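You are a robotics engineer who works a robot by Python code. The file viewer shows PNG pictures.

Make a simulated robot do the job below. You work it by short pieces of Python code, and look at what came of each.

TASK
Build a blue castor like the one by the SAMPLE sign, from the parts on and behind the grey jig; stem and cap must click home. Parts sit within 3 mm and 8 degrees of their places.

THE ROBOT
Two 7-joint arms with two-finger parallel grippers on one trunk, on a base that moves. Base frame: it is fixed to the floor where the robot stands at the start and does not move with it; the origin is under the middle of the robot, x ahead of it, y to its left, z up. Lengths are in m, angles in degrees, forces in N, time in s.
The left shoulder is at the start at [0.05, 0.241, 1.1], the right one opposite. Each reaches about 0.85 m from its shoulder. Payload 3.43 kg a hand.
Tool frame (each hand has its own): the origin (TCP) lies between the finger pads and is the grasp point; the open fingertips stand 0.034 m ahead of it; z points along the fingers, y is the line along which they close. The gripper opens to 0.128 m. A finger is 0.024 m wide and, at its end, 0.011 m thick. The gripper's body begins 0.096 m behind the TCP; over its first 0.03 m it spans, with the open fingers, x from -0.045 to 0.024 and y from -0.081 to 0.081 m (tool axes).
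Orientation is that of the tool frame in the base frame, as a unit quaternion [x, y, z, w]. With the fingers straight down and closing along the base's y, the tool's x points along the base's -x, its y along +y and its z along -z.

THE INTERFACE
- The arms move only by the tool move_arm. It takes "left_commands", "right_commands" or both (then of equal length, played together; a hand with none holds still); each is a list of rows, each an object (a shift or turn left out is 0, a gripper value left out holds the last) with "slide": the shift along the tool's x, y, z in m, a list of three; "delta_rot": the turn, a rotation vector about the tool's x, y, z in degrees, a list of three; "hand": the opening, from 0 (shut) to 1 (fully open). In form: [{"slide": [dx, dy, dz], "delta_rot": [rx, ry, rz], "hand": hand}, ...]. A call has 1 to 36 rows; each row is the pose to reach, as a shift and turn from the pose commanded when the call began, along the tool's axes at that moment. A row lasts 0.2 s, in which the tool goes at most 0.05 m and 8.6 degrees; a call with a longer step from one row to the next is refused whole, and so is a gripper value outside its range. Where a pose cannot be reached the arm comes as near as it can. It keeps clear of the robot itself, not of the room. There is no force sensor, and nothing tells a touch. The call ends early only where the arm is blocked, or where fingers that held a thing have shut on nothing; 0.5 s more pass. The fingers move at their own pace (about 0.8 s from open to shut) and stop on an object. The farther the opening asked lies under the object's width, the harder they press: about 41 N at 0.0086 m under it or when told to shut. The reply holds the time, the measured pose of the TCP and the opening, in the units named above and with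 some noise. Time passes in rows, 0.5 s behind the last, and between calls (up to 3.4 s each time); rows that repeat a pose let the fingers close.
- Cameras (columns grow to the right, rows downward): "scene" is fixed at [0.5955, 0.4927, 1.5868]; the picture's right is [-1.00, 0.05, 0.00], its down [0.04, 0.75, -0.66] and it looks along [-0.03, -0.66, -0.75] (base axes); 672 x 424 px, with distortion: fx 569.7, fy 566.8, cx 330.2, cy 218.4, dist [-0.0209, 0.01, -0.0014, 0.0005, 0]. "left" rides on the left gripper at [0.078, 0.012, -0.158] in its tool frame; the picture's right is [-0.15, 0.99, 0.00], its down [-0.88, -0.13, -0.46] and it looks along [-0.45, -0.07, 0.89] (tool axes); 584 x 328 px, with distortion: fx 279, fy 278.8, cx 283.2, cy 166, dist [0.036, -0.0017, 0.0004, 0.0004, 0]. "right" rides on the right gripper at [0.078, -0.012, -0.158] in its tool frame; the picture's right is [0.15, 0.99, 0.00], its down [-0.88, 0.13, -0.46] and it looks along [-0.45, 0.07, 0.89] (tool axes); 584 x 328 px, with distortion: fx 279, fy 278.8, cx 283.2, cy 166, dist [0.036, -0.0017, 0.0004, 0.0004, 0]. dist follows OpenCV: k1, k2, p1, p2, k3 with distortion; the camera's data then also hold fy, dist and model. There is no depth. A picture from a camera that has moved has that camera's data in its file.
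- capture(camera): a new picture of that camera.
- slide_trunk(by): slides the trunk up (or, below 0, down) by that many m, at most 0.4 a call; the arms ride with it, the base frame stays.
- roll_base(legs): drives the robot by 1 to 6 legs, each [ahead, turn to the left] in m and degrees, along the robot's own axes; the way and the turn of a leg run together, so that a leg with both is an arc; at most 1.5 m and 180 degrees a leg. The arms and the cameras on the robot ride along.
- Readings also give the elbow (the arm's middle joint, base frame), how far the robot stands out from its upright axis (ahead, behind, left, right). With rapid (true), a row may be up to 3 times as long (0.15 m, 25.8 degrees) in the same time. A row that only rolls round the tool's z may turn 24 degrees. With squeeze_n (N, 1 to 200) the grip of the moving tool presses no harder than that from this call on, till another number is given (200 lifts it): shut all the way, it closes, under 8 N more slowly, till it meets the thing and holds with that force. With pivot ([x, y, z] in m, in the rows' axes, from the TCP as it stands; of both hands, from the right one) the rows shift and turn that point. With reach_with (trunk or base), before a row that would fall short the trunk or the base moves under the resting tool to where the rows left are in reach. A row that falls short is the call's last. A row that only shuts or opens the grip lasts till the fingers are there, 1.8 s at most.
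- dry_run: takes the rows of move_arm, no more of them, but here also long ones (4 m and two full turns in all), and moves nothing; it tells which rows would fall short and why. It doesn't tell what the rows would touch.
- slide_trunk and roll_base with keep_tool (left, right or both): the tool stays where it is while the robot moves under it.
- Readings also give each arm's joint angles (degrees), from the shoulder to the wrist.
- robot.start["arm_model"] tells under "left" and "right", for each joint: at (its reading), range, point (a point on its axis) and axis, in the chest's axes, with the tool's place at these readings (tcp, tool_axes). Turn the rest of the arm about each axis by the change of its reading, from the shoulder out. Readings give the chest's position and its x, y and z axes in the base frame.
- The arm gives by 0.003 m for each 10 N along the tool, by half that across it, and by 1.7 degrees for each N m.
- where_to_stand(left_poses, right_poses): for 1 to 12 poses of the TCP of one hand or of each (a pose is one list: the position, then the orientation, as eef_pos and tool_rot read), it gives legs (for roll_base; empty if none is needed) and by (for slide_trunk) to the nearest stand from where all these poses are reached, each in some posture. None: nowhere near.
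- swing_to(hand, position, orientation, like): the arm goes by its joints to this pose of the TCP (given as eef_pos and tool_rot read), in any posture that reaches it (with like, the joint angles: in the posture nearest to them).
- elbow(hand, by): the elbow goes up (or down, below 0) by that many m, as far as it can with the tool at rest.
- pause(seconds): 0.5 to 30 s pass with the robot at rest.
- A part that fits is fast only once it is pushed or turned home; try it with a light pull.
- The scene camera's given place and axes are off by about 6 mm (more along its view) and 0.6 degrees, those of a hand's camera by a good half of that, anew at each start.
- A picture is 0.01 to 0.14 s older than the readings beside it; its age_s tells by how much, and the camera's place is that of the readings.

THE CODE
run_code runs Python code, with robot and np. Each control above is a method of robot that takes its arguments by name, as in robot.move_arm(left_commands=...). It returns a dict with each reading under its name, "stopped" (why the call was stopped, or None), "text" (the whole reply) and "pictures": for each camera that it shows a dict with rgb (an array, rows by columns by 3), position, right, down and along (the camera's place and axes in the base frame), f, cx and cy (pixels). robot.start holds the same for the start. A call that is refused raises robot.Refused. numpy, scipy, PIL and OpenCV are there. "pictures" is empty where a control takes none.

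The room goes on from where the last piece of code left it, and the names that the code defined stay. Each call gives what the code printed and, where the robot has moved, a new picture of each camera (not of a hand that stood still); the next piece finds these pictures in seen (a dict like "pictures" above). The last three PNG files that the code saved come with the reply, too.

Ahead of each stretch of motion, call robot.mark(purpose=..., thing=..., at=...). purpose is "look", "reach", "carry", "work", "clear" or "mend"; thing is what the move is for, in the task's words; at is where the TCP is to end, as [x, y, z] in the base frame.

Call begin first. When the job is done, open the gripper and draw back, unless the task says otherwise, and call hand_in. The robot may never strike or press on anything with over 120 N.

Request:
begin()

```text
The code runs in /workdir/runs/start0.
time: 0.0
left_eef_pos: [0.3478, 0.1302, 1.1324]
left_tool_rot: [0.0, 1.0, 0.0, 0.0]
left_gripper_width: 0.1279
left_joint angles: [124.1, 33.8, -80.1, 101.6, 125.6, -110.3, 76.9]
left_elbow: [0.2728, 0.398, 1.2557]
right_eef_pos: [0.3252, -0.1819, 1.0937]
right_tool_rot: [0.0, 1.0, -0.001, 0.0]
right_gripper_width: 0.1279
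right_joint angles: [111.1, 44.1, -67.6, 114.7, -57.9, 115.2, -98.9]
right_elbow: [0.2664, -0.4456, 1.193]
trunk travel left (down, up): [-0.271, 0.13]
robot x, y, heading: [0.0006, 0.0019, 0.1]
stands out: [0.394, 0.28, 0.46, 0.511]
chest position: [-0.0005, 0.0005, 1.0998]
chest axes: [[1.0, 0.0, 0.0], [0.0, 1.0, 0.0], [0.0, 0.0, 1.0]]
at 0 s; pictures: scene, right, left
```

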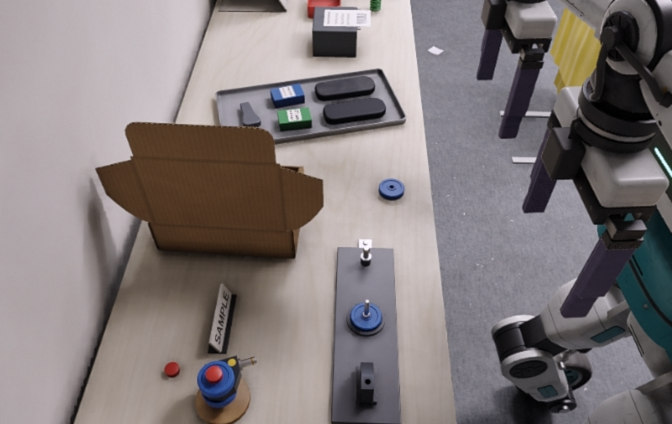

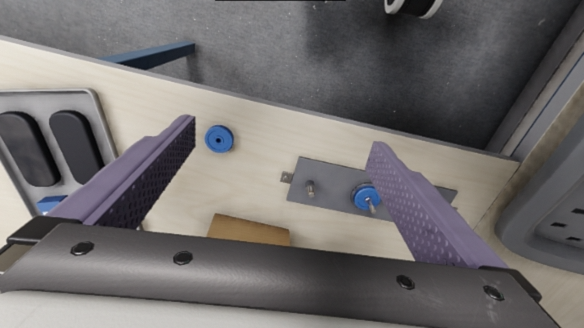

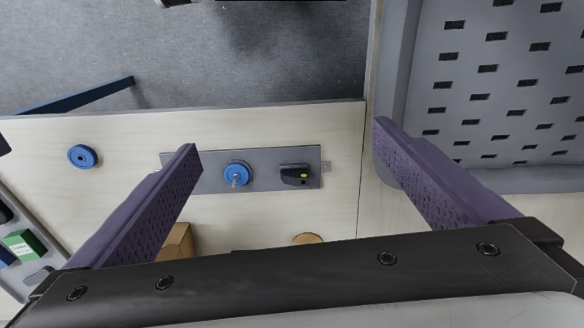

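```python
from PIL import Image
import cv2, os
print(robot.start.keys())
P=robot.start['pictures']
for k,v in P.items():
    print(k,{a:b for a,b in v.items() if a!='rgb'})
def crop(p,box,s,name):
    im=Image.fromarray(p['rgb'] if isinstance(p,dict) else p).crop(box)
    im=im.resize((im.width*s,im.height*s),Image.BICUBIC); im.save(name)
crop(P['scene'],(150,270,280,424),7,'a.png')
crop(P['scene'],(310,165,430,424),5,'b.png')
crop(P['left'],(150,120,350,260),6,'c.png')
print(robot.start['arm_model'])
```

```text
dict_keys(['stopped', 'text', 'time', 'left_eef_pos', 'left_tool_rot', 'left_gripper_width', 'left_joint angles', 'left_elbow', 'right_eef_pos', 'right_tool_rot', 'right_gripper_width', 'right_joint angles', 'right_elbow', 'trunk travel left (down, up)', 'robot x, y, heading', 'stands out', 'chest position', 'chest axes', 'pictures', 'arm_model'])
scene {'position': array([0.5955, 0.4927, 1.5868]), 'right': array([-0.9988,  0.0498,  0.    ]), 'down': array([ 0.0375,  0.7524, -0.6576]), 'along': array([-0.0328, -0.6568, -0.7534]), 'f': 569.7, 'cx': 330.2, 'cy': 218.4, 'fy': 566.8, 'dist': array([-0.0209,  0.01  , -0.0014,  0.0005,  0.    ]), 'model': 'radial', 'age_s': 0.063}
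right {'position': array([ 0.2483, -0.1959,  1.2505]), 'right': array([-0.146 ,  0.9893,  0.0013]), 'down': array([0.8809, 0.1294, 0.4552]), 'along': array([ 0.4501,  0.0676, -0.8904]), 'f': 279.0, 'cx': 283.2, 'cy': 166.0, 'fy': 278.8, 'dist': array([ 0.036 , -0.0017,  0.0004,  0.0004,  0.    ]), 'model': 'radial', 'age_s': 0.048}
left {'position': array([0.2701, 0.1433, 1.2905]), 'right': array([0.1473, 0.9891, 0.0011]), 'down': array([ 0.8804, -0.1317,  0.4554]), 'along': array([ 0.4506, -0.0661, -0.8902]), 'f': 279.0, 'cx': 283.2, 'cy': 166.0, 'fy': 278.8, 'dist': array([ 0.036 , -0.0017,  0.0004,  0.0004,  0.    ]), 'model': 'radial', 'age_s': 0.029}
{'left': {'at': [124.1, 33.78, -80.13, 101.57, 125.64, -110.26, 76.93], 'range': [[-66.0, 170.0], [-23.0, 147.0], [-147.0, 147.0], [2.0, 144.0], [-164.0, 164.0], [-115.0, 115.0], [-172.0, 172.0]], 'point': [[0.05, 0.1768, 0.0], [0.05, 0.2412, 0.0], [0.114, 0.2929, 0.0433], [0.2705, 0.3971, 0.1534], [0.3058, 0.317, 0.1976], [0.3491, 0.1306, 0.2683], [0.3491, 0.1306, 0.2133]], 'axis': [[0.0, -1.0, 0.0], [-0.5606, 0.0, 0.8281], [-0.6883, -0.556, -0.466], [0.6312, -0.1425, -0.7624], [-0.2121, 0.9138, -0.3464], [-0.9741, -0.2261, 0.0], [0.0, 0.0001, 1.0]], 'slides': [False, False, False, False, False, False, False], 'tcp': [0.3491, 0.1306, 0.0323], 'tool_axes': [[-1.0, 0.0, 0.0], [0.0, 1.0, -0.0001], [0.0, -0.0001, -1.0]]}, 'right': {'at': [111.13, 44.14, -67.59, 114.73, -57.86, 115.16, -98.91], 'range': [[-66.0, 170.0], [-23.0, 147.0], [-147.0, 147.0], [2.0, 144.0], [-164.0, 164.0], [-115.0, 115.0], [-172.0, 172.0]], 'point': [[0.05, -0.1767, 0.0], [0.05, -0.2411, 0.0], [0.1123, -0.3059, 0.0241], [0.2668, -0.4438, 0.0919], [0.2963, -0.365, 0.1424], [0.325, -0.1827, 0.2292], [0.325, -0.1826, 0.1742]], 'axis': [[0.0, -1.0, 0.0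], [0.3604, 0.0, -0.9328], [0.6694, -0.6964, 0.2587], [-0.5809, -0.2737, 0.7666], [0.1406, 0.8939, 0.4256], [-0.9879, 0.155, 0.0006], [-0.0006, 0.0005, -1.0]], 'slides': [False, False, False, False, False, False, False], 'tcp': [0.3249, -0.1826, -0.0068], 'tool_axes': [[-1.0, 0.0002, 0.0006], [0.0002, 1.0, 0.0005], [-0.0006, 0.0005, -1.0]]}}
at 0 s; pictures: a.png, b.png, c.png
```

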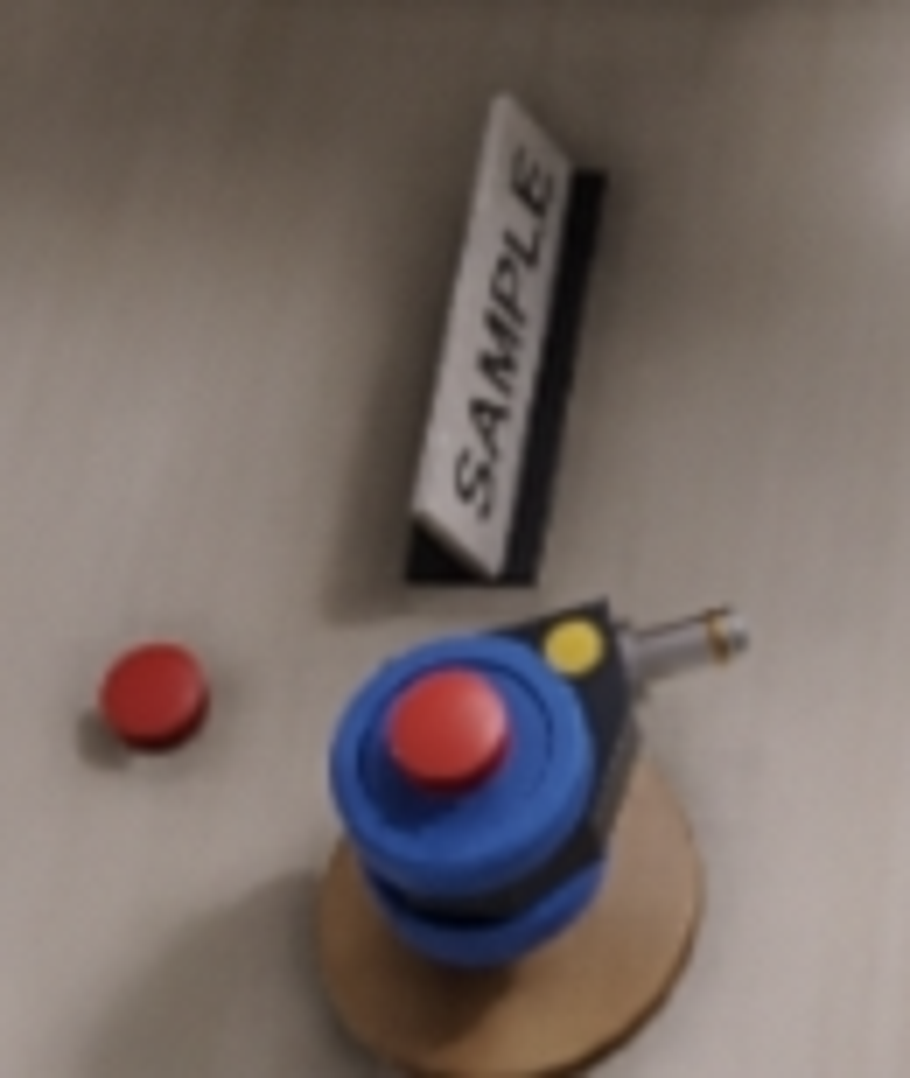

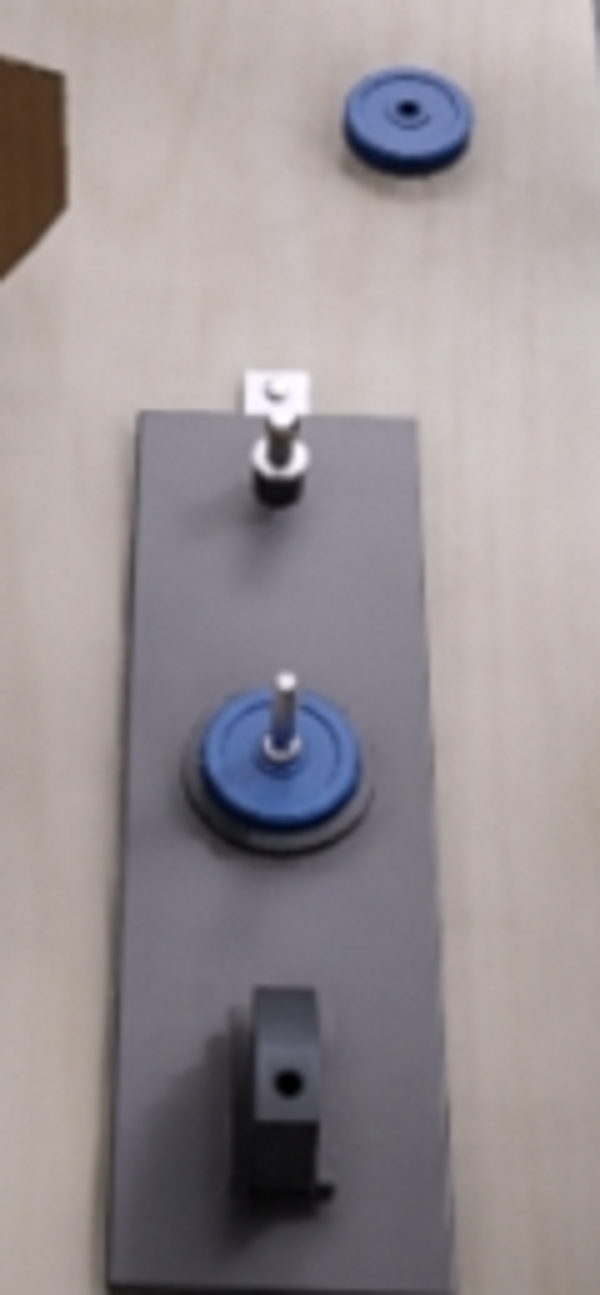

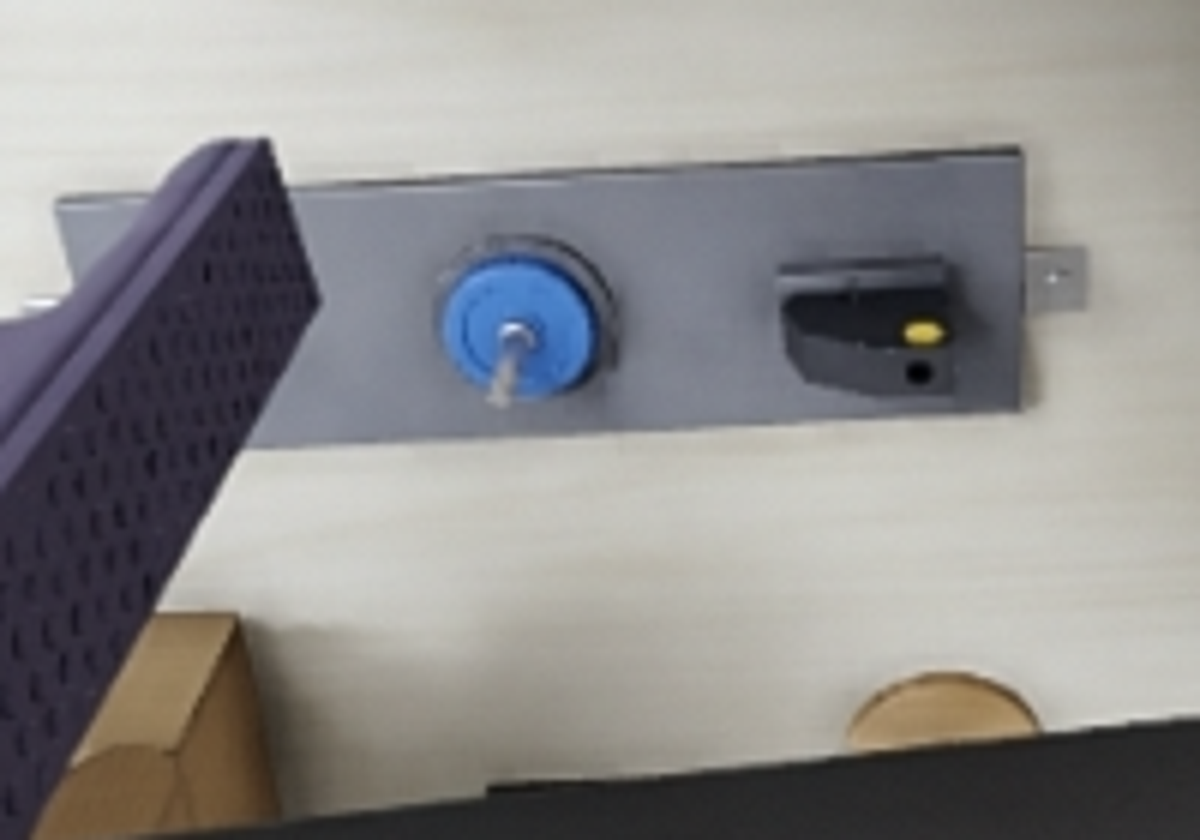

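```python
from scipy.spatial.transform import Rotation as Rot
from scipy.optimize import least_squares
def cap(cam,n=6):
    ps=[robot.capture(camera=cam)['pictures'][cam] for i in range(n)]
    p=dict(ps[-1]); p['rgbf']=np.mean([q['rgb'].astype(float) for q in ps],0); p['rgb']=np.clip(p['rgbf']+.5,0,255).astype(np.uint8)
    for k in ['position','right','down','along']: p[k]=np.mean([q[k] for q in ps],0)
    return p
def KK(p): return np.array([[p['f'],0,p['cx']],[0,p['fy'],p['cy']],[0,0,1.]])
def RR(p):
    M=np.array([p['right'],p['down'],p['along']]).T
    u,s,vt=np.linalg.svd(M); return u@vt
def ray(p,uv):
    x=cv2.undistortPoints(np.array([[uv]],float),KK(p),np.array(p['dist'],float))[0,0]
    d=RR(p)@np.array([x[0],x[1],1]); return np.array(p['position']),d/np.linalg.norm(d)
def onz(p,uv,z):
    o,d=ray(p,uv); return o+d*(z-o[2])/d[2]
def proj(p,X):
    X=np.atleast_2d(np.array(X,float)); Xc=(X-p['position'])@RR(p)
    return cv2.projectPoints(Xc,np.zeros(3),np.zeros(3),KK(p),np.array(p['dist'],float))[0][:,0]
def tri(obs):
    A=np.zeros((3,3));b=np.zeros(3)
    for p,uv in obs:
        o,d=ray(p,uv);M=np.eye(3)-np.outer(d,d);A+=M;b+=M@o
    X=np.linalg.solve(A,b); return X,[np.round(proj(p,X)[0]-uv,1) for p,uv in obs]
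from PIL import ImageDraw
def crop(p,box,s,name,gam=1.0,pts=None,lines=None,grid=10):
    a=p['rgbf'] if 'rgbf' in p else p['rgb'].astype(float)
    a=a[box[1]:box[3],box[0]:box[2]]
    a=cv2.resize(a,None,fx=s,fy=s,interpolation=cv2.INTER_CUBIC)
    a=(np.clip(a/255,0,1)**gam*255).astype(np.uint8)
    im=Image.fromarray(a); d=ImageDraw.Draw(im)
    T=lambda q:((q[0]-box[0]+.5)*s,(q[1]-box[1]+.5)*s)
    for u in range(-(-box[0]//grid)*grid,box[2],grid):
        x=T((u,0))[0]; d.line([x,0,x,8],fill=(255,255,0)); d.text((x+2,8),str(u),fill=(255,0,0))
    for v in range(-(-box[1]//grid)*grid,box[3],grid):
        y=T((0,v))[1]; d.line([0,y,8,y],fill=(255,255,0)); d.text((10,y-5),str(v),fill=(255,0,0))
    if pts is not None:
        for q in pts:
            x,y=T(q); d.ellipse([x-2,y-2,x+2,y+2],outline=(0,255,0))
    if lines is not None:
        for L in lines: d.line([T(q) for q in L],fill=(0,255,0))
    im.save(name); return im
np.set_printoptions(precision=4,suppress=True)
S0=cap('scene',10);L0=cap('left',10);R0=cap('right',10)
print(robot.capture(camera='scene')['text'])
crop(S0,(155,340,270,424),10,'a.png',0.6)
crop(S0,(335,230,405,415),7,'b.png',0.6)
crop(R0,(270,150,400,230),9,'c.png',0.8)
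```

```text
taken
at 0 s; pictures: a.png, b.png, c.png
```

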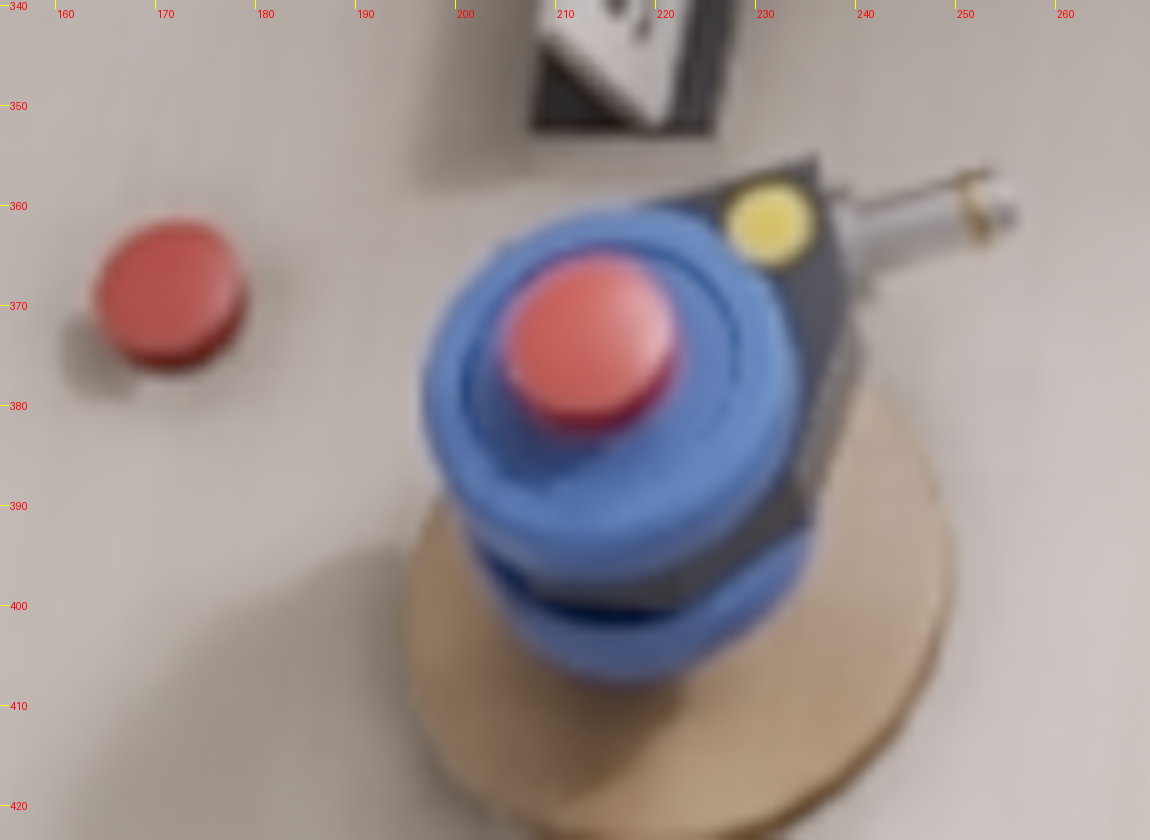

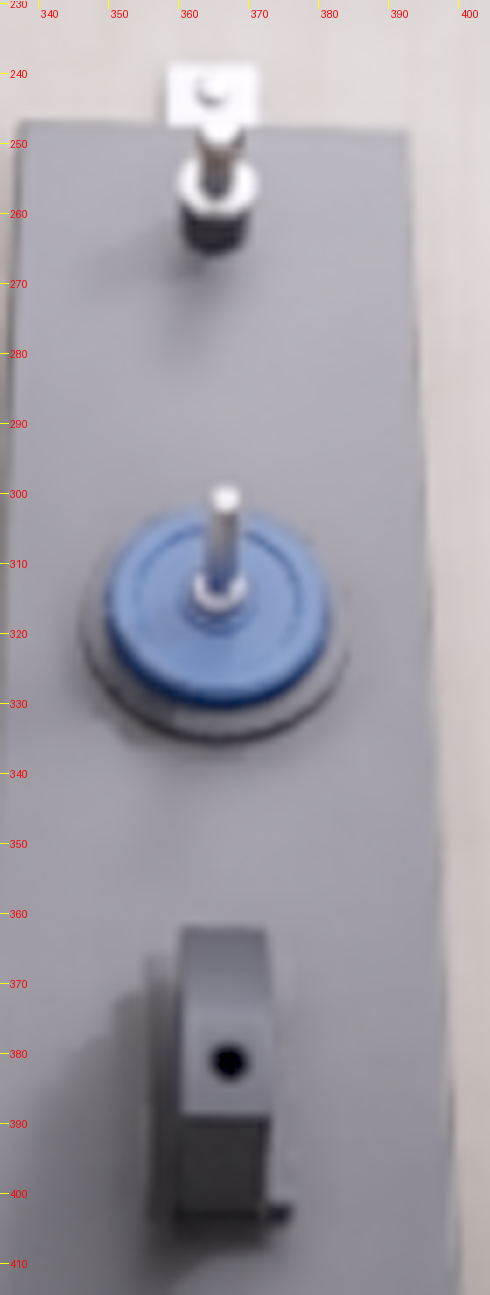

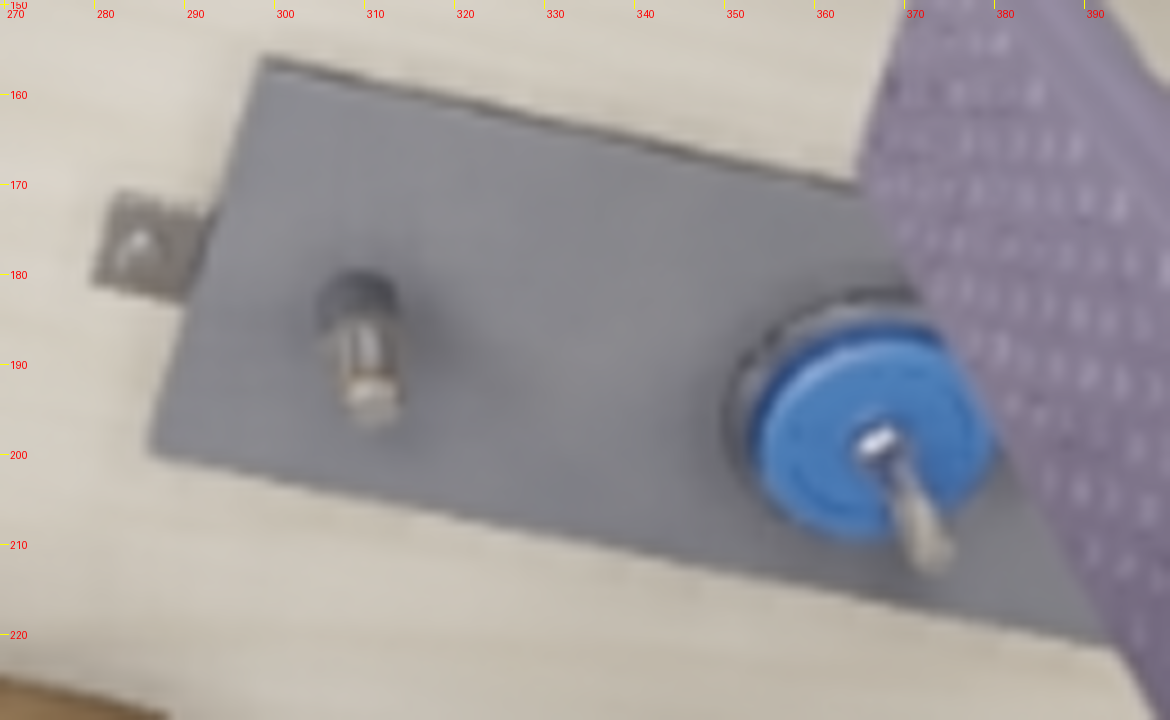

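```python
crop(L0,(215,135,340,200),10,'a.png',0.55)
crop(L0,(60,135,180,185),10,'b.png',0.8)
crop(R0,(195,115,245,165),12,'c.png',0.8)
```

```text
at 0 s; pictures: a.png, b.png, c.png
```

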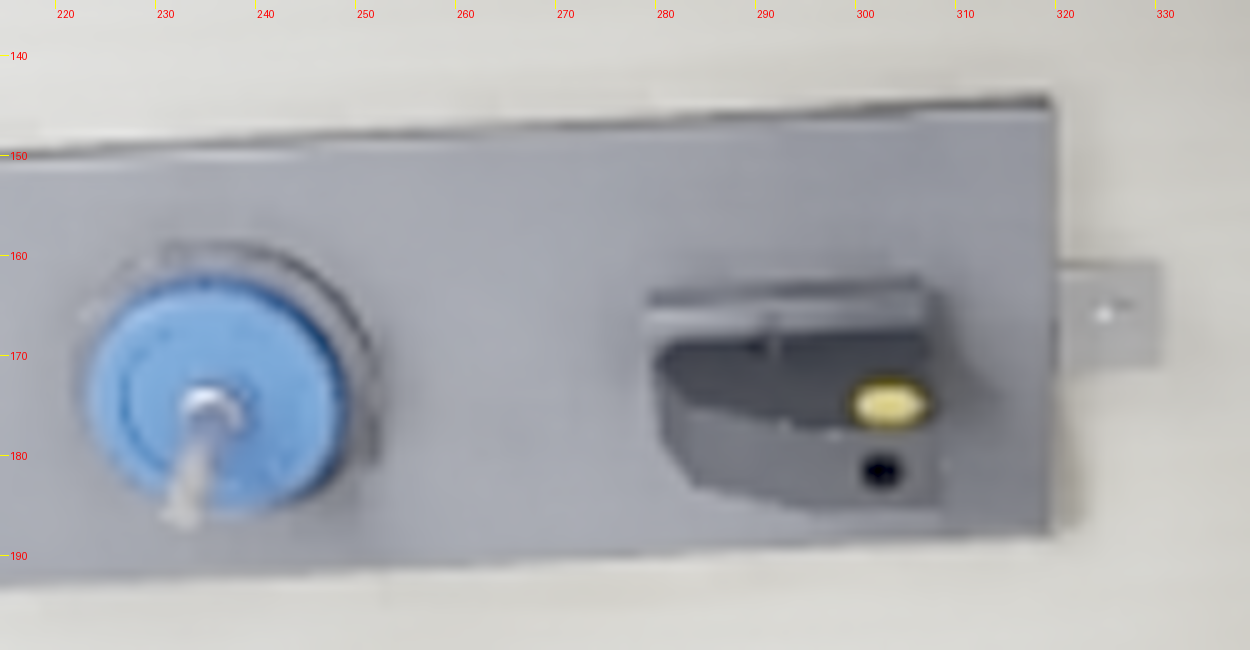

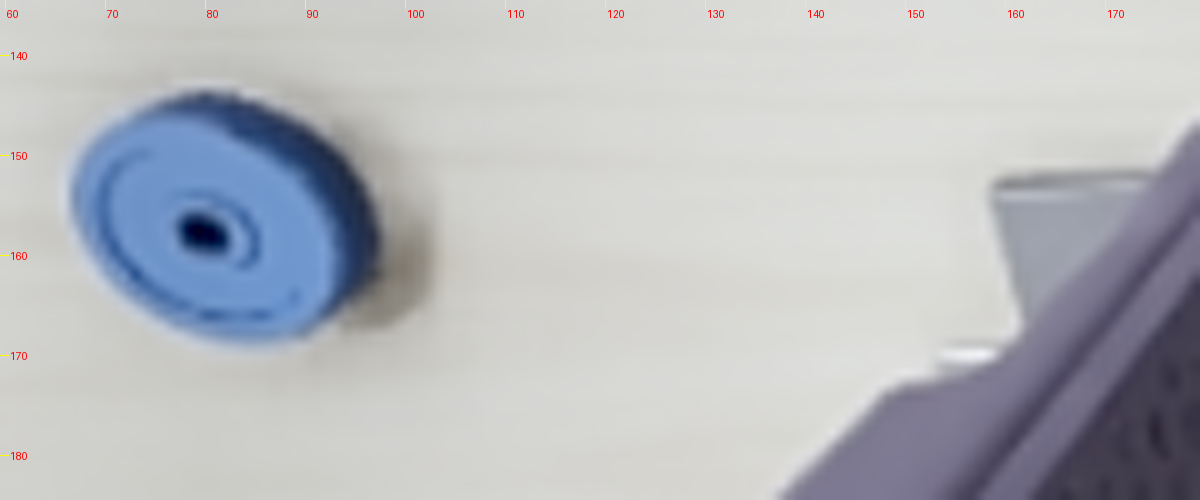

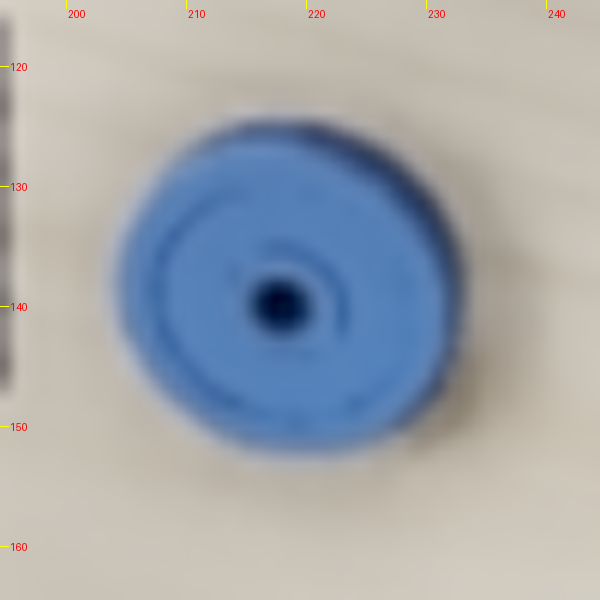

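```python
F={
'wheelhole':[(S0,(391.1,186.3)),(L0,(79.8,157.7)),(R0,(217.9,139.9))],
'axletop':[(S0,(366.7,300.6)),(L0,(232.6,186)),(R0,(373.2,211))],
'collar':[(S0,(365.8,313.6)),(L0,(235.8,175.6)),(R0,(367.4,199.3))],
'stemtop':[(S0,(365.9,248)),(R0,(311,194.4))],
'bodyhole':[(S0,(367.2,381.1)),(L0,(302.6,181.6))],
'jig_nr':[(S0,(392.9,248.4)),(L0,(157.7,153.7)),(R0,(298.4,156.6))],
'jig_fr':[(S0,(337.5,247)),(R0,(285.8,200))],
'body_c1':[(S0,(373.3,388.8)),(L0,(308,177.3))],
'body_c2':[(S0,(360.4,388.8)),(L0,(308.4,185.2))],
'screwR':[(S0,(364.7,242)),(R0,(285.2,177))],
}
for k,v in F.items(): print(k,*tri(v))
for z in (0.78,0.79,0.8,0.81,0.82):
    print(z,onz(S0,(171.3,367.8),z),onz(S0,(213.2,372.6),z+0.07),onz(S0,(222,400),z))
crop(S0,(80,100,440,424),3,'a.png',0.7,grid=20)
```

```text
wheelhole [ 0.4423 -0.2785  0.7954] [array([-2. , -1.5]), array([-0.5, -1.1]), array([ 1.8, -0.8])]
axletop [0.5201 0.0107 0.8415] [array([-3.4, -2.1]), array([-0.2, -2.3]), array([ 2. , -0.2])]
collar [0.5199 0.0108 0.8034] [array([-3.3, -2. ]), array([-0.3, -1.8]), array([ 2. , -0.5])]
stemtop [ 0.5083 -0.1038  0.8264] [array([-1.9, -1.5]), array([ 1.5, -1.7])]
bodyhole [0.5294 0.1446 0.8452] [array([-2. , -2.9]), array([ 1.8, -1.8])]
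jig_nr [ 0.4574 -0.1329  0.7871] [array([-3. , -2.2]), array([-0. , -1.9]), array([ 1.8, -0.7])]
jig_fr [ 0.5541 -0.1418  0.7846] [array([-1.9, -1.7]), array([ 1.5, -1.7])]
body_c1 [0.5222 0.1556 0.8442] [array([-2.2, -3. ]), array([ 1.9, -2. ])]
body_c2 [0.5397 0.1544 0.8433] [array([-2., -3.]), array([ 1.8, -1.9])]
screwR [ 0.5038 -0.1511  0.7833] [array([-1.6, -1.3]), array([ 1.3, -1.5])]
0.78 [0.819  0.0826 0.78  ] [0.7403 0.1282 0.85  ] [0.7375 0.1381 0.78  ]
0.79 [0.8162 0.0877 0.79  ] [0.7383 0.1331 0.86  ] [0.7357 0.1425 0.79  ]
0.8 [0.8134 0.0928 0.8   ] [0.7363 0.1381 0.87  ] [0.7339 0.1469 0.8   ]
0.81 [0.8107 0.0978 0.81  ] [0.7344 0.143  0.88  ] [0.7322 0.1513 0.81  ]
0.82 [0.8079 0.1029 0.82  ] [0.7324 0.148  0.89  ] [0.7304 0.1557 0.82  ]
at 0 s; pictures: a.png
```

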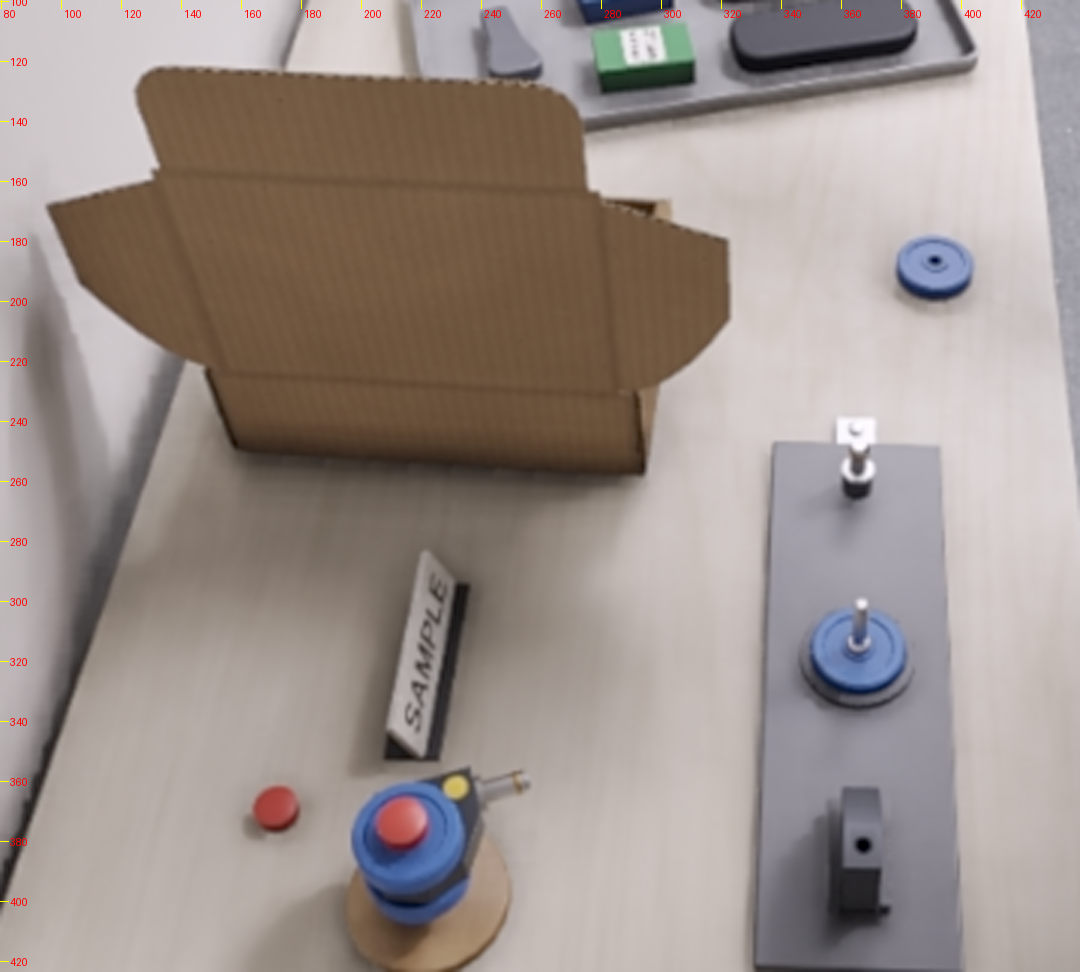

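```python
crop(L0,(0,0,584,328),2,'a.png',0.7,grid=20)
crop(R0,(0,0,584,328),2,'b.png',0.7,grid=20)
crop(S0,(0,0,672,424),2,'c.png',0.7,grid=20)
```

```text
at 0 s; pictures: a.png, b.png, c.png
```

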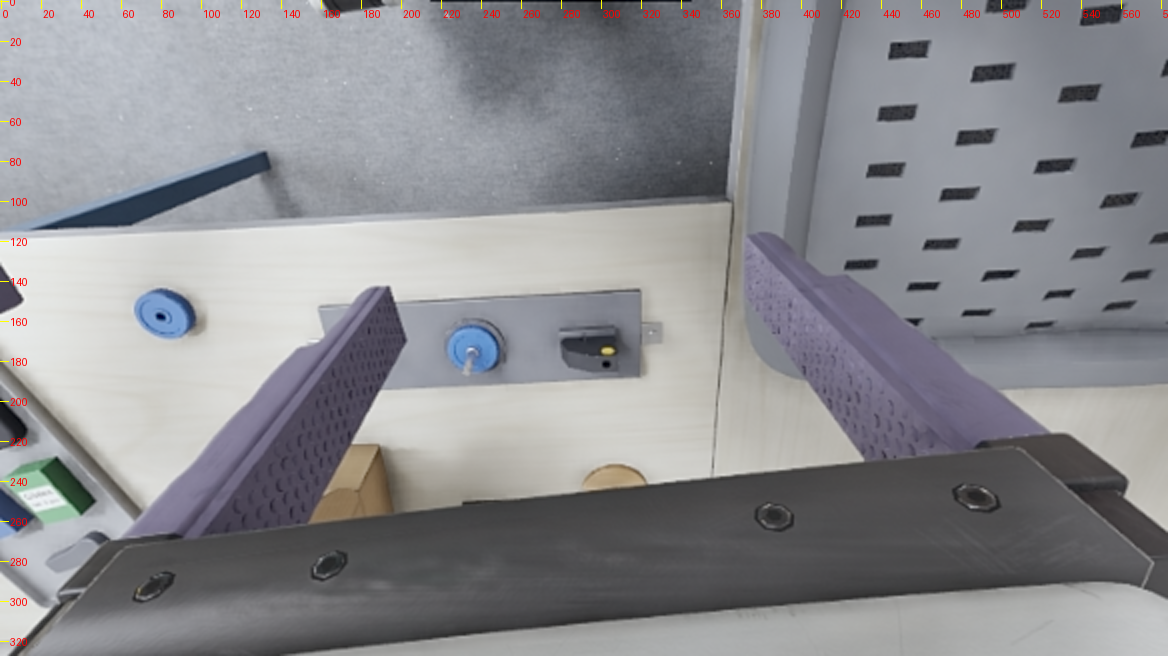

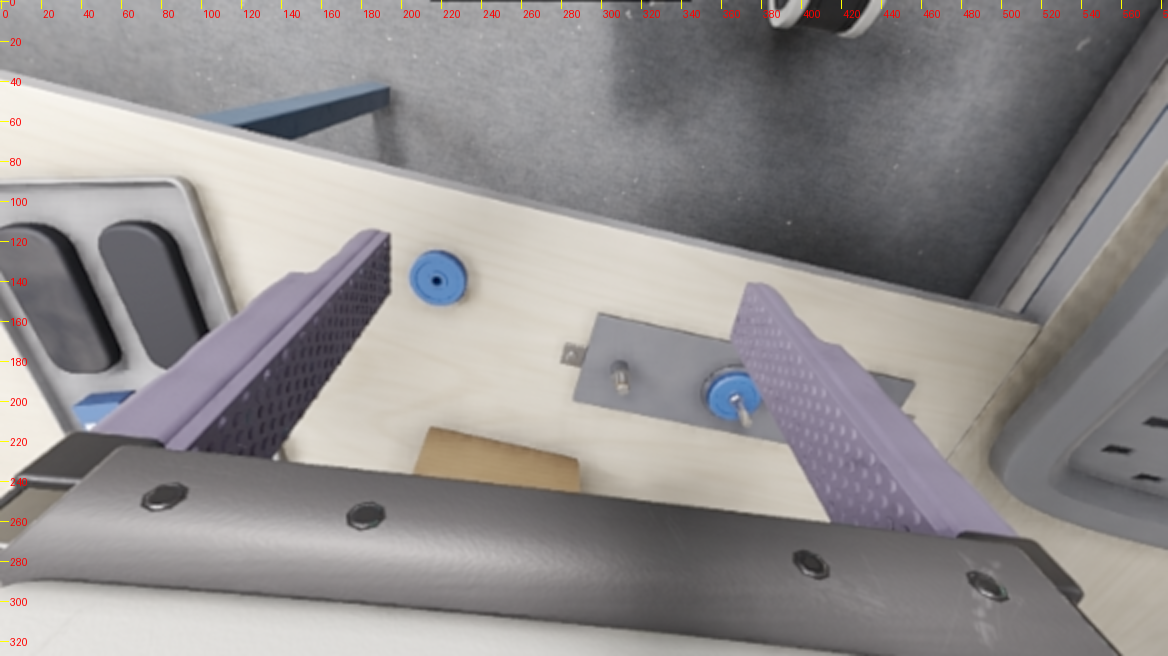

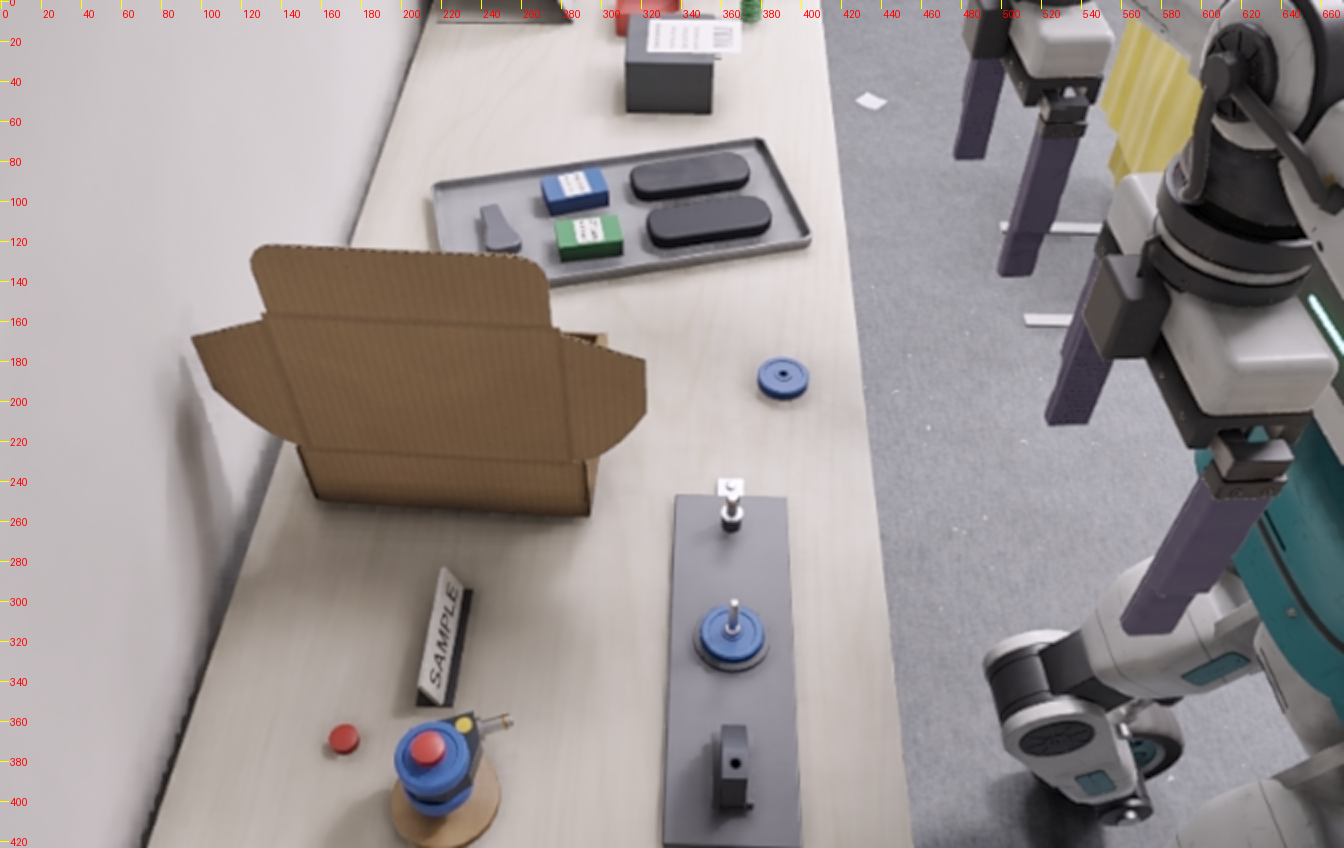

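```python
zt=0.777
for n,uv in [('boxb1',(294,256.5)),('boxb2',(158,248)),('edge1',(456,420)),('edge2',(430,190)),('back1',(75,420)),('back2',(175,120)),('sign1',(208,353)),('sign2',(226,353)),('sign3',(236,294))]:
    print(n,onz(S0,uv,zt))
print('boxtop near',tri([(S0,(303,167)),(R0,(215,213))]))
print('boxtop2',tri([(L0,(189,222)),(R0,(289,229.5))]),tri([(L0,(189,222)),(S0,(292,230))]))
print('flap',tri([(L0,(178,249)),(S0,(287,230))]),tri([(L0,(168,244)),(S0,(305,225))]))
for y in (-0.1,-0.13,-0.16,-0.2):
    out=[]
    for uv in [(322,180),(322,205),(279,163),(131,157),(270,130),(127,125),(96,168)]:
        o,d=ray(S0,uv); out.append(np.round(o+d*(y-o[1])/d[1],3))
    print(y,*out)
print('table left end',onz(L0,(365,100),zt),onz(L0,(356,235),zt),tri([(L0,(365,101)),(R0,(519,161))]))
print('basket corner',tri([(L0,(381,180)),(R0,(497,242))]))
for z in (0.85,0.9,0.95,1.0,1.05): print(z,onz(L0,(373,140),z),onz(L0,(378,10),z),onz(L0,(520,193),z),'|',onz(R0,(510,200),z),onz(R0,(580,90),z),onz(R0,(560,268),z))
AM=robot.start['arm_model']
def fk(side,q,chest=np.array([0,0,1.1]),full=False):
    m=AM[side];R=np.eye(3);t=np.zeros(3);pts=[]
    for i in range(7):
        a=np.array(m['axis'][i]);a=a/np.linalg.norm(a);p=np.array(m['point'][i])
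        pts.append(R@p+t+chest)
        Ri=Rot.from_rotvec(a*np.radians(q[i]-m['at'][i])).as_matrix()
        t=R@(p-Ri@p)+t;R=R@Ri
    P=R@np.array(m['tcp'])+t+chest;RT=R@np.array(m['tool_axes']).T
    return (P,RT,np.array(pts)) if full else (P,RT)
```

```text
boxb1 [ 0.6293 -0.126   0.777 ]
boxb2 [ 0.8749 -0.1573  0.777 ]
edge1 [0.3983 0.184  0.777 ]
edge2 [ 0.3598 -0.2781  0.777 ]
back1 [0.9487 0.1576 0.777 ]
back2 [ 0.8912 -0.5224  0.777 ]
sign1 [0.7655 0.0583 0.777 ]
sign2 [0.7373 0.0596 0.777 ]
sign3 [ 0.728  -0.0507  0.777 ]
boxtop near (array([ 0.5975, -0.2863,  0.8252]), [array([5.8, 6.9]), array([-6.3,  7.1])])
boxtop2 (array([ 0.6352, -0.126 ,  0.7822]), [array([ 0. , -0.6]), array([-0.1,  0.6])]) (array([ 0.6234, -0.126 ,  0.822 ]), [array([-7.3,  6.9]), array([ 4.2, 10.6])])
flap (array([ 0.6377, -0.1208,  0.8632]), [array([ 1.6, -1.3]), array([-0.5, -2.2])]) (array([ 0.6079, -0.1226,  0.8775]), [array([ 3.4, -2.5]), array([-0.9, -4.2])])
-0.1 [ 0.578 -0.1    0.994] [ 0.579 -0.1    0.939] [ 0.639 -0.1    1.031] [ 0.841 -0.1    1.052] [ 0.646 -0.1    1.092] [ 0.832 -0.1    1.108] [ 0.895 -0.1    1.033]
-0.13 [ 0.577 -0.13   0.964] [ 0.578 -0.13   0.906] [ 0.641 -0.13   1.003] [ 0.854 -0.13   1.025] [ 0.649 -0.13   1.067] [ 0.844 -0.13   1.084] [ 0.91  -0.13   1.005]
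-0.16 [ 0.576 -0.16   0.934] [ 0.577 -0.16   0.874] [ 0.643 -0.16   0.975] [ 0.866 -0.16   0.998] [ 0.652 -0.16   1.042] [ 0.856 -0.16   1.06 ] [ 0.925 -0.16   0.977]
-0.2 [ 0.575 -0.2    0.894] [ 0.576 -0.2    0.83 ] [ 0.646 -0.2    0.937] [ 0.883 -0.2    0.962] [ 0.655 -0.2    1.008] [ 0.872 -0.2    1.028] [ 0.945 -0.2    0.94 ]
table left end [0.4175 0.2738 0.777 ] [0.7359 0.2478 0.777 ] (array([0.4186, 0.2753, 0.7711]), [array([ 0. , -1.3]), array([-0.5,  1.2])])
basket corner (array([0.5824, 0.2975, 0.7998]), [array([0. , 1.4]), array([ 0.3, -1.4])])
0.85 [0.4667 0.2676 0.85  ] [0.2756 0.2736 0.85  ] [0.6113 0.5286 0.85  ] | [0.4588 0.2206 0.85  ] [0.2757 0.2195 0.85  ] [0.5896 0.3865 0.85  ]
0.9 [0.4444 0.2535 0.9   ] [0.275  0.2588 0.9   ] [0.5725 0.4848 0.9   ] | [0.4325 0.1686 0.9   ] [0.2723 0.1677 0.9   ] [0.547  0.3138 0.9   ]
0.95 [0.4221 0.2394 0.95  ] [0.2743 0.244  0.95  ] [0.5338 0.4411 0.95  ] | [0.4062 0.1166 0.95  ] [0.2689 0.1158 0.95  ] [0.5044 0.2411 0.95  ]
1.0 [0.3997 0.2253 1.    ] [0.2737 0.2293 1.    ] [0.4951 0.3974 1.    ] | [0.38   0.0646 1.    ] [0.2655 0.0639 1.    ] [0.4618 0.1684 1.    ]
1.05 [0.3774 0.2112 1.05  ] [0.2731 0.2145 1.05  ] [0.4564 0.3536 1.05  ] | [0.3537 0.0126 1.05  ] [0.262  0.0121 1.05  ] [0.4192 0.0957 1.05  ]
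at 0 s; pictures: none, as the robot has not moved
```

```python
from scipy.spatial.transform import Slerp
RD=np.diag([-1.,1,-1])
def Ryp(yaw,pitch,roll=0): return Rot.from_euler('z',yaw,degrees=True).as_matrix()@Rot.from_euler('x',roll,degrees=True).as_matrix()@Rot.from_euler('y',-pitch,degrees=True).as_matrix()@RD
CMD={s:[np.array(robot.start[s+'_eef_pos']),Rot.from_quat(robot.start[s+'_tool_rot']).as_matrix(),1.0] for s in ('left','right')}
def rel(side,P,R,h=None):
    P0,R0_,_=CMD[side]
    row={'slide':[float(x) for x in R0_.T@(np.array(P)-P0)],'delta_rot':[float(x) for x in Rot.from_matrix(R0_.T@R).as_rotvec(degrees=True)]}
    if h is not None: row['hand']=float(np.clip(h,0,1))
    return row
def dry(**kw):
    r=robot.dry_run(**{s+'_commands':[rel(s,*w) for w in v] for s,v in kw.items()})
    print(r['text']); return r
def tip2tcp(tip,R,back=0): return np.array(tip)-R[:,2]*(0.034+back)
Rs=Ryp(20,12); Rs2=Ryp(30,12)
r=dry(right=[(tip2tcp([0.508,-0.104,0.86],Rs),Rs),(tip2tcp([0.508,-0.104,0.81],Rs),Rs),(tip2tcp([0.508,-0.104,0.89],Rs),Rs),(tip2tcp([0.529,0.145,0.89],Rs),Rs),(tip2tcp([0.529,0.145,0.84],Rs),Rs)])
print(r.keys())
Rb=Ryp(-4.9,60)
r=dry(left=[(tip2tcp([0.533,0.13,0.822],Rb,0.07),Rb),(tip2tcp([0.533,0.13,0.822],Rb),Rb),(tip2tcp([0.533,0.13,0.88],Rb),Rb)]+[(tip2tcp([0.52,0.011,z],Ryp(80,-30)),Ryp(80,-30)) for z in (0.87,0.81)])
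print(robot.where_to_stand(left_poses=[[0.816,0.088,0.815,0,1,0,0],[0.52,0.011,0.87,0,1,0,0]]))
```

```text
every row is in reach
dict_keys(['stopped', 'text', 'every row is in reach', 'pictures'])
left hand would fall short: row 1 (row 1: joint 4 at its end (1 is at the shoulder); short by 0.067 m and 15.0 degrees; another posture of the arm reaches the last pose; with reach_with the robot looks for a place from which the rows are in reach)
{'stopped': None, 'text': 'legs: [[0.0, -18.4], [0.2372, 0.0], [0.0, 3.4]]\nby: 0.0', 'legs': [[0.0, -18.4], [0.2372, 0.0], [0.0, 3.4]], 'by': 0.0, 'pictures': {}}
at 0 s; pictures: scene
```

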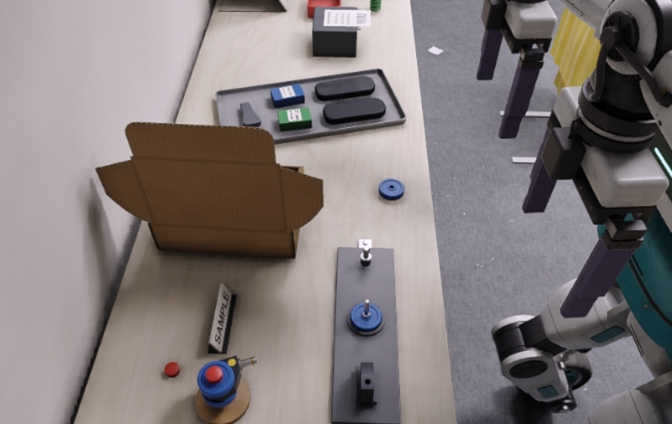

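```python
for pit in (55,60,65):
  for back in (0.05,0.07):
    Rb=Ryp(-4.9,pit)
    Pp=tip2tcp([0.533,0.13,0.822],Rb,back)
    W=Pp-0.236*Rb[:,2]
    print(pit,back,W,np.linalg.norm(W-[0.05,0.241,1.1]))
    r=dry(left=[([0.43,0.13,0.98],Ryp(-2,20)),(Pp,Rb),(tip2tcp([0.533,0.13,0.822],Rb),Rb),(tip2tcp([0.533,0.13,0.88],Rb),Rb)]+[(tip2tcp([0.52,0.011,z],Ryp(80,pit-90)),Ryp(80,pit-90)) for z in (0.87,0.81)])
```

```text
55 0.05 [0.2718 0.1524 1.0055] 0.25686923032384223
every row is in reach
55 0.07 [0.2555 0.1538 1.017 ] 0.23816966448334867
every row is in reach
60 0.05 [0.2569 0.1537 0.982 ] 0.253676081964618
every row is in reach
60 0.07 [0.2396 0.1552 0.992 ] 0.23450512088433606
every row is in reach
65 0.05 [0.244  0.1548 0.9572] 0.25586773455728024
every row is in reach
65 0.07 [0.226  0.1563 0.9657] 0.23702149941870668
every row is in reach
at 0 s; pictures: scene
```

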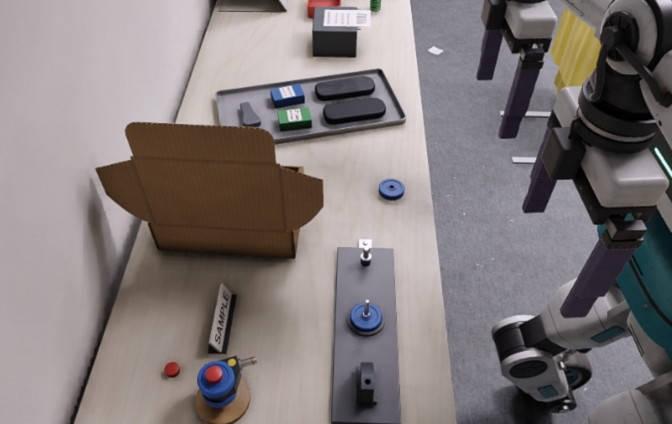

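```python
from scipy.interpolate import PchipInterpolator
LOG=[]
def plan(side,wps,vmax=0.04,wmax=7.0):
    P0,R0_,h0=CMD[side]
    Ps=[P0]+[np.array(w[0],float) for w in wps];Rs_=[R0_]+[w[1] for w in wps];hs=[h0]
    for w in wps: hs.append(w[2] if len(w)>2 and w[2] is not None else hs[-1])
    d=[max(np.linalg.norm(Ps[i+1]-Ps[i])/vmax,np.degrees(Rot.from_matrix(Rs_[i].T@Rs_[i+1]).magnitude())/wmax,1e-3) for i in range(len(wps))]
    s=np.r_[0,np.cumsum(d)]
    return s,PchipInterpolator(s,np.array(Ps)),Slerp(s,Rot.from_matrix(Rs_)),hs
def ease(n):
    k=min(3,n/2); t=np.arange(n)+.5
    v=np.minimum(1,np.minimum(t,n-t)/k); c=np.cumsum(v); return c/c[-1],v.max()/c[-1]
def mkrows(vmax=0.04,wmax=7.0,hold=0,**kw):
    pl={s:plan(s,w,vmax,wmax) for s,w in kw.items()}
    T=max(p[0][-1] for p in pl.values());n=1
    while ease(n)[1]*T>1.0: n+=1
    u=ease(n)[0];u=np.r_[u,np.ones(hold)];out={}
    for s,(ss,fp,fr,hs) in pl.items():
        x=np.minimum(u*ss[-1],ss[-1]); ch=len(set(hs))>1
        out[s+'_commands']=[rel(s,fp(t),fr(t).as_matrix(),np.interp(t,ss,hs) if ch else None) for t in x]
    return out,pl
def meas(r,s): return np.array(r[s+'_eef_pos']),Rot.from_quat(r[s+'_tool_rot']).as_matrix()
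def report(r,sides=('left','right')):
    print('t',r['time'],'stopped',r['stopped'],'base',r.get('robot x, y, heading'),'chest',r.get('chest position'))
    for s in sides:
        P,R=meas(r,s)
        print(' ',s,'tcp',P,'tip',P+0.034*R[:,2],'err mm',np.round((P-CMD[s][0])*1e3,1),'rot',np.round(Rot.from_matrix(R@CMD[s][1].T).as_rotvec(degrees=True),2),'w',r[s+'_gripper_width'],'\n    q',r[s+'_joint angles'],'elb',r[s+'_elbow'])
def go(vmax=0.04,wmax=7.0,hold=0,extra={},**kw):
    global last
    rows,pl=mkrows(vmax,wmax,hold,**kw)
    r=robot.move_arm(**rows,**extra);last=r;LOG.append(r)
    for s,w in kw.items(): CMD[s]=[np.array(w[-1][0],float),w[-1][1],pl[s][3][-1]]
    report(r,list(kw))
    if r['stopped'] or 'short' in r['text']: print(r['text'])
    return r
def tryrows(**kw):
    rows,pl=mkrows(**kw); print(len(list(rows.values())[0]),robot.dry_run(**rows)['text'])
W=lambda w:w/0.128
Rs=Ryp(10,12)
pr=tip2tcp([0.503,-0.104,0.858],Rs)
kw=dict(right=[([0.45,-0.125,1.0],Ryp(6,8),W(0.06)),(pr,Rs,W(0.04))],left=[([0.45,0.13,0.96],Ryp(-4.9,25),W(0.10))])
tryrows(**kw)
robot.mark(purpose='reach',thing='stem (right hand); the left hand heads for the castor body',at=[float(x) for x in pr])
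r=go(**kw)
print(r['text'])
S1=cap('scene');L1=cap('left');R1=cap('right');r1=r
crop(L1,(0,0,584,328),2,'a.png',0.7,grid=20)
crop(R1,(0,0,584,328),2,'b.png',0.7,grid=20)
```

```text
11 every row is in reach
t 3.0 stopped None base [0.0006, 0.0019, 0.1] chest [-0.0005, 0.0005, 1.1003]
  right tcp [ 0.4954 -0.1065  0.8897] tip [ 0.5024 -0.1052  0.8565] err mm [-0.6 -1.3 -1.6] rot [ 0.13 -0.08 -0.18] w 0.0411 
    q [96.8, 31.9, -94.8, 101.7, -95.1, 81.5, -119.5] elb [0.3232, -0.3901, 1.1308]
  left tcp [0.4506 0.1311 0.9596] tip [0.465  0.1298 0.9288] err mm [ 0.6  1.1 -0.4] rot [-0.09 -0.2  -0.05] w 0.0989 
    q [112.4, 41.1, -99.7, 123.0, 82.3, -79.6, 78.2] elb [0.2784, 0.4295, 1.1898]
time: 3.0
left_eef_pos: [0.4506, 0.1311, 0.9596]
left_tool_rot: [0.042, 0.975, -0.01, 0.218]
left_gripper_width: 0.0989
left_joint angles: [112.4, 41.1, -99.7, 123.0, 82.3, -79.6, 78.2]
left_elbow: [0.2784, 0.4295, 1.1898]
right_eef_pos: [0.4954, -0.1065, 0.8897]
right_tool_rot: [-0.085, 0.991, 0.01, 0.105]
right_gripper_width: 0.0411
right_joint angles: [96.8, 31.9, -94.8, 101.7, -95.1, 81.5, -119.5]
right_elbow: [0.3232, -0.3901, 1.1308]
left joints allow a turn about the tool's z of: [250.0, -90.0]
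right joints allow a turn about the tool's z of: [290.0, -50.0]
trunk travel left (down, up): [-0.271, 0.13]
robot x, y, heading: [0.0006, 0.0019, 0.1]
stands out: [0.52, 0.28, 0.493, 0.448]
chest position: [-0.0005, 0.0005, 1.1003]
chest axes: [[1.0, 0.0, 0.0], [0.0, 1.0, 0.0], [0.0, 0.0, 1.0]]
at 3 s; pictures: scene, right, left, a.png, b.png
```

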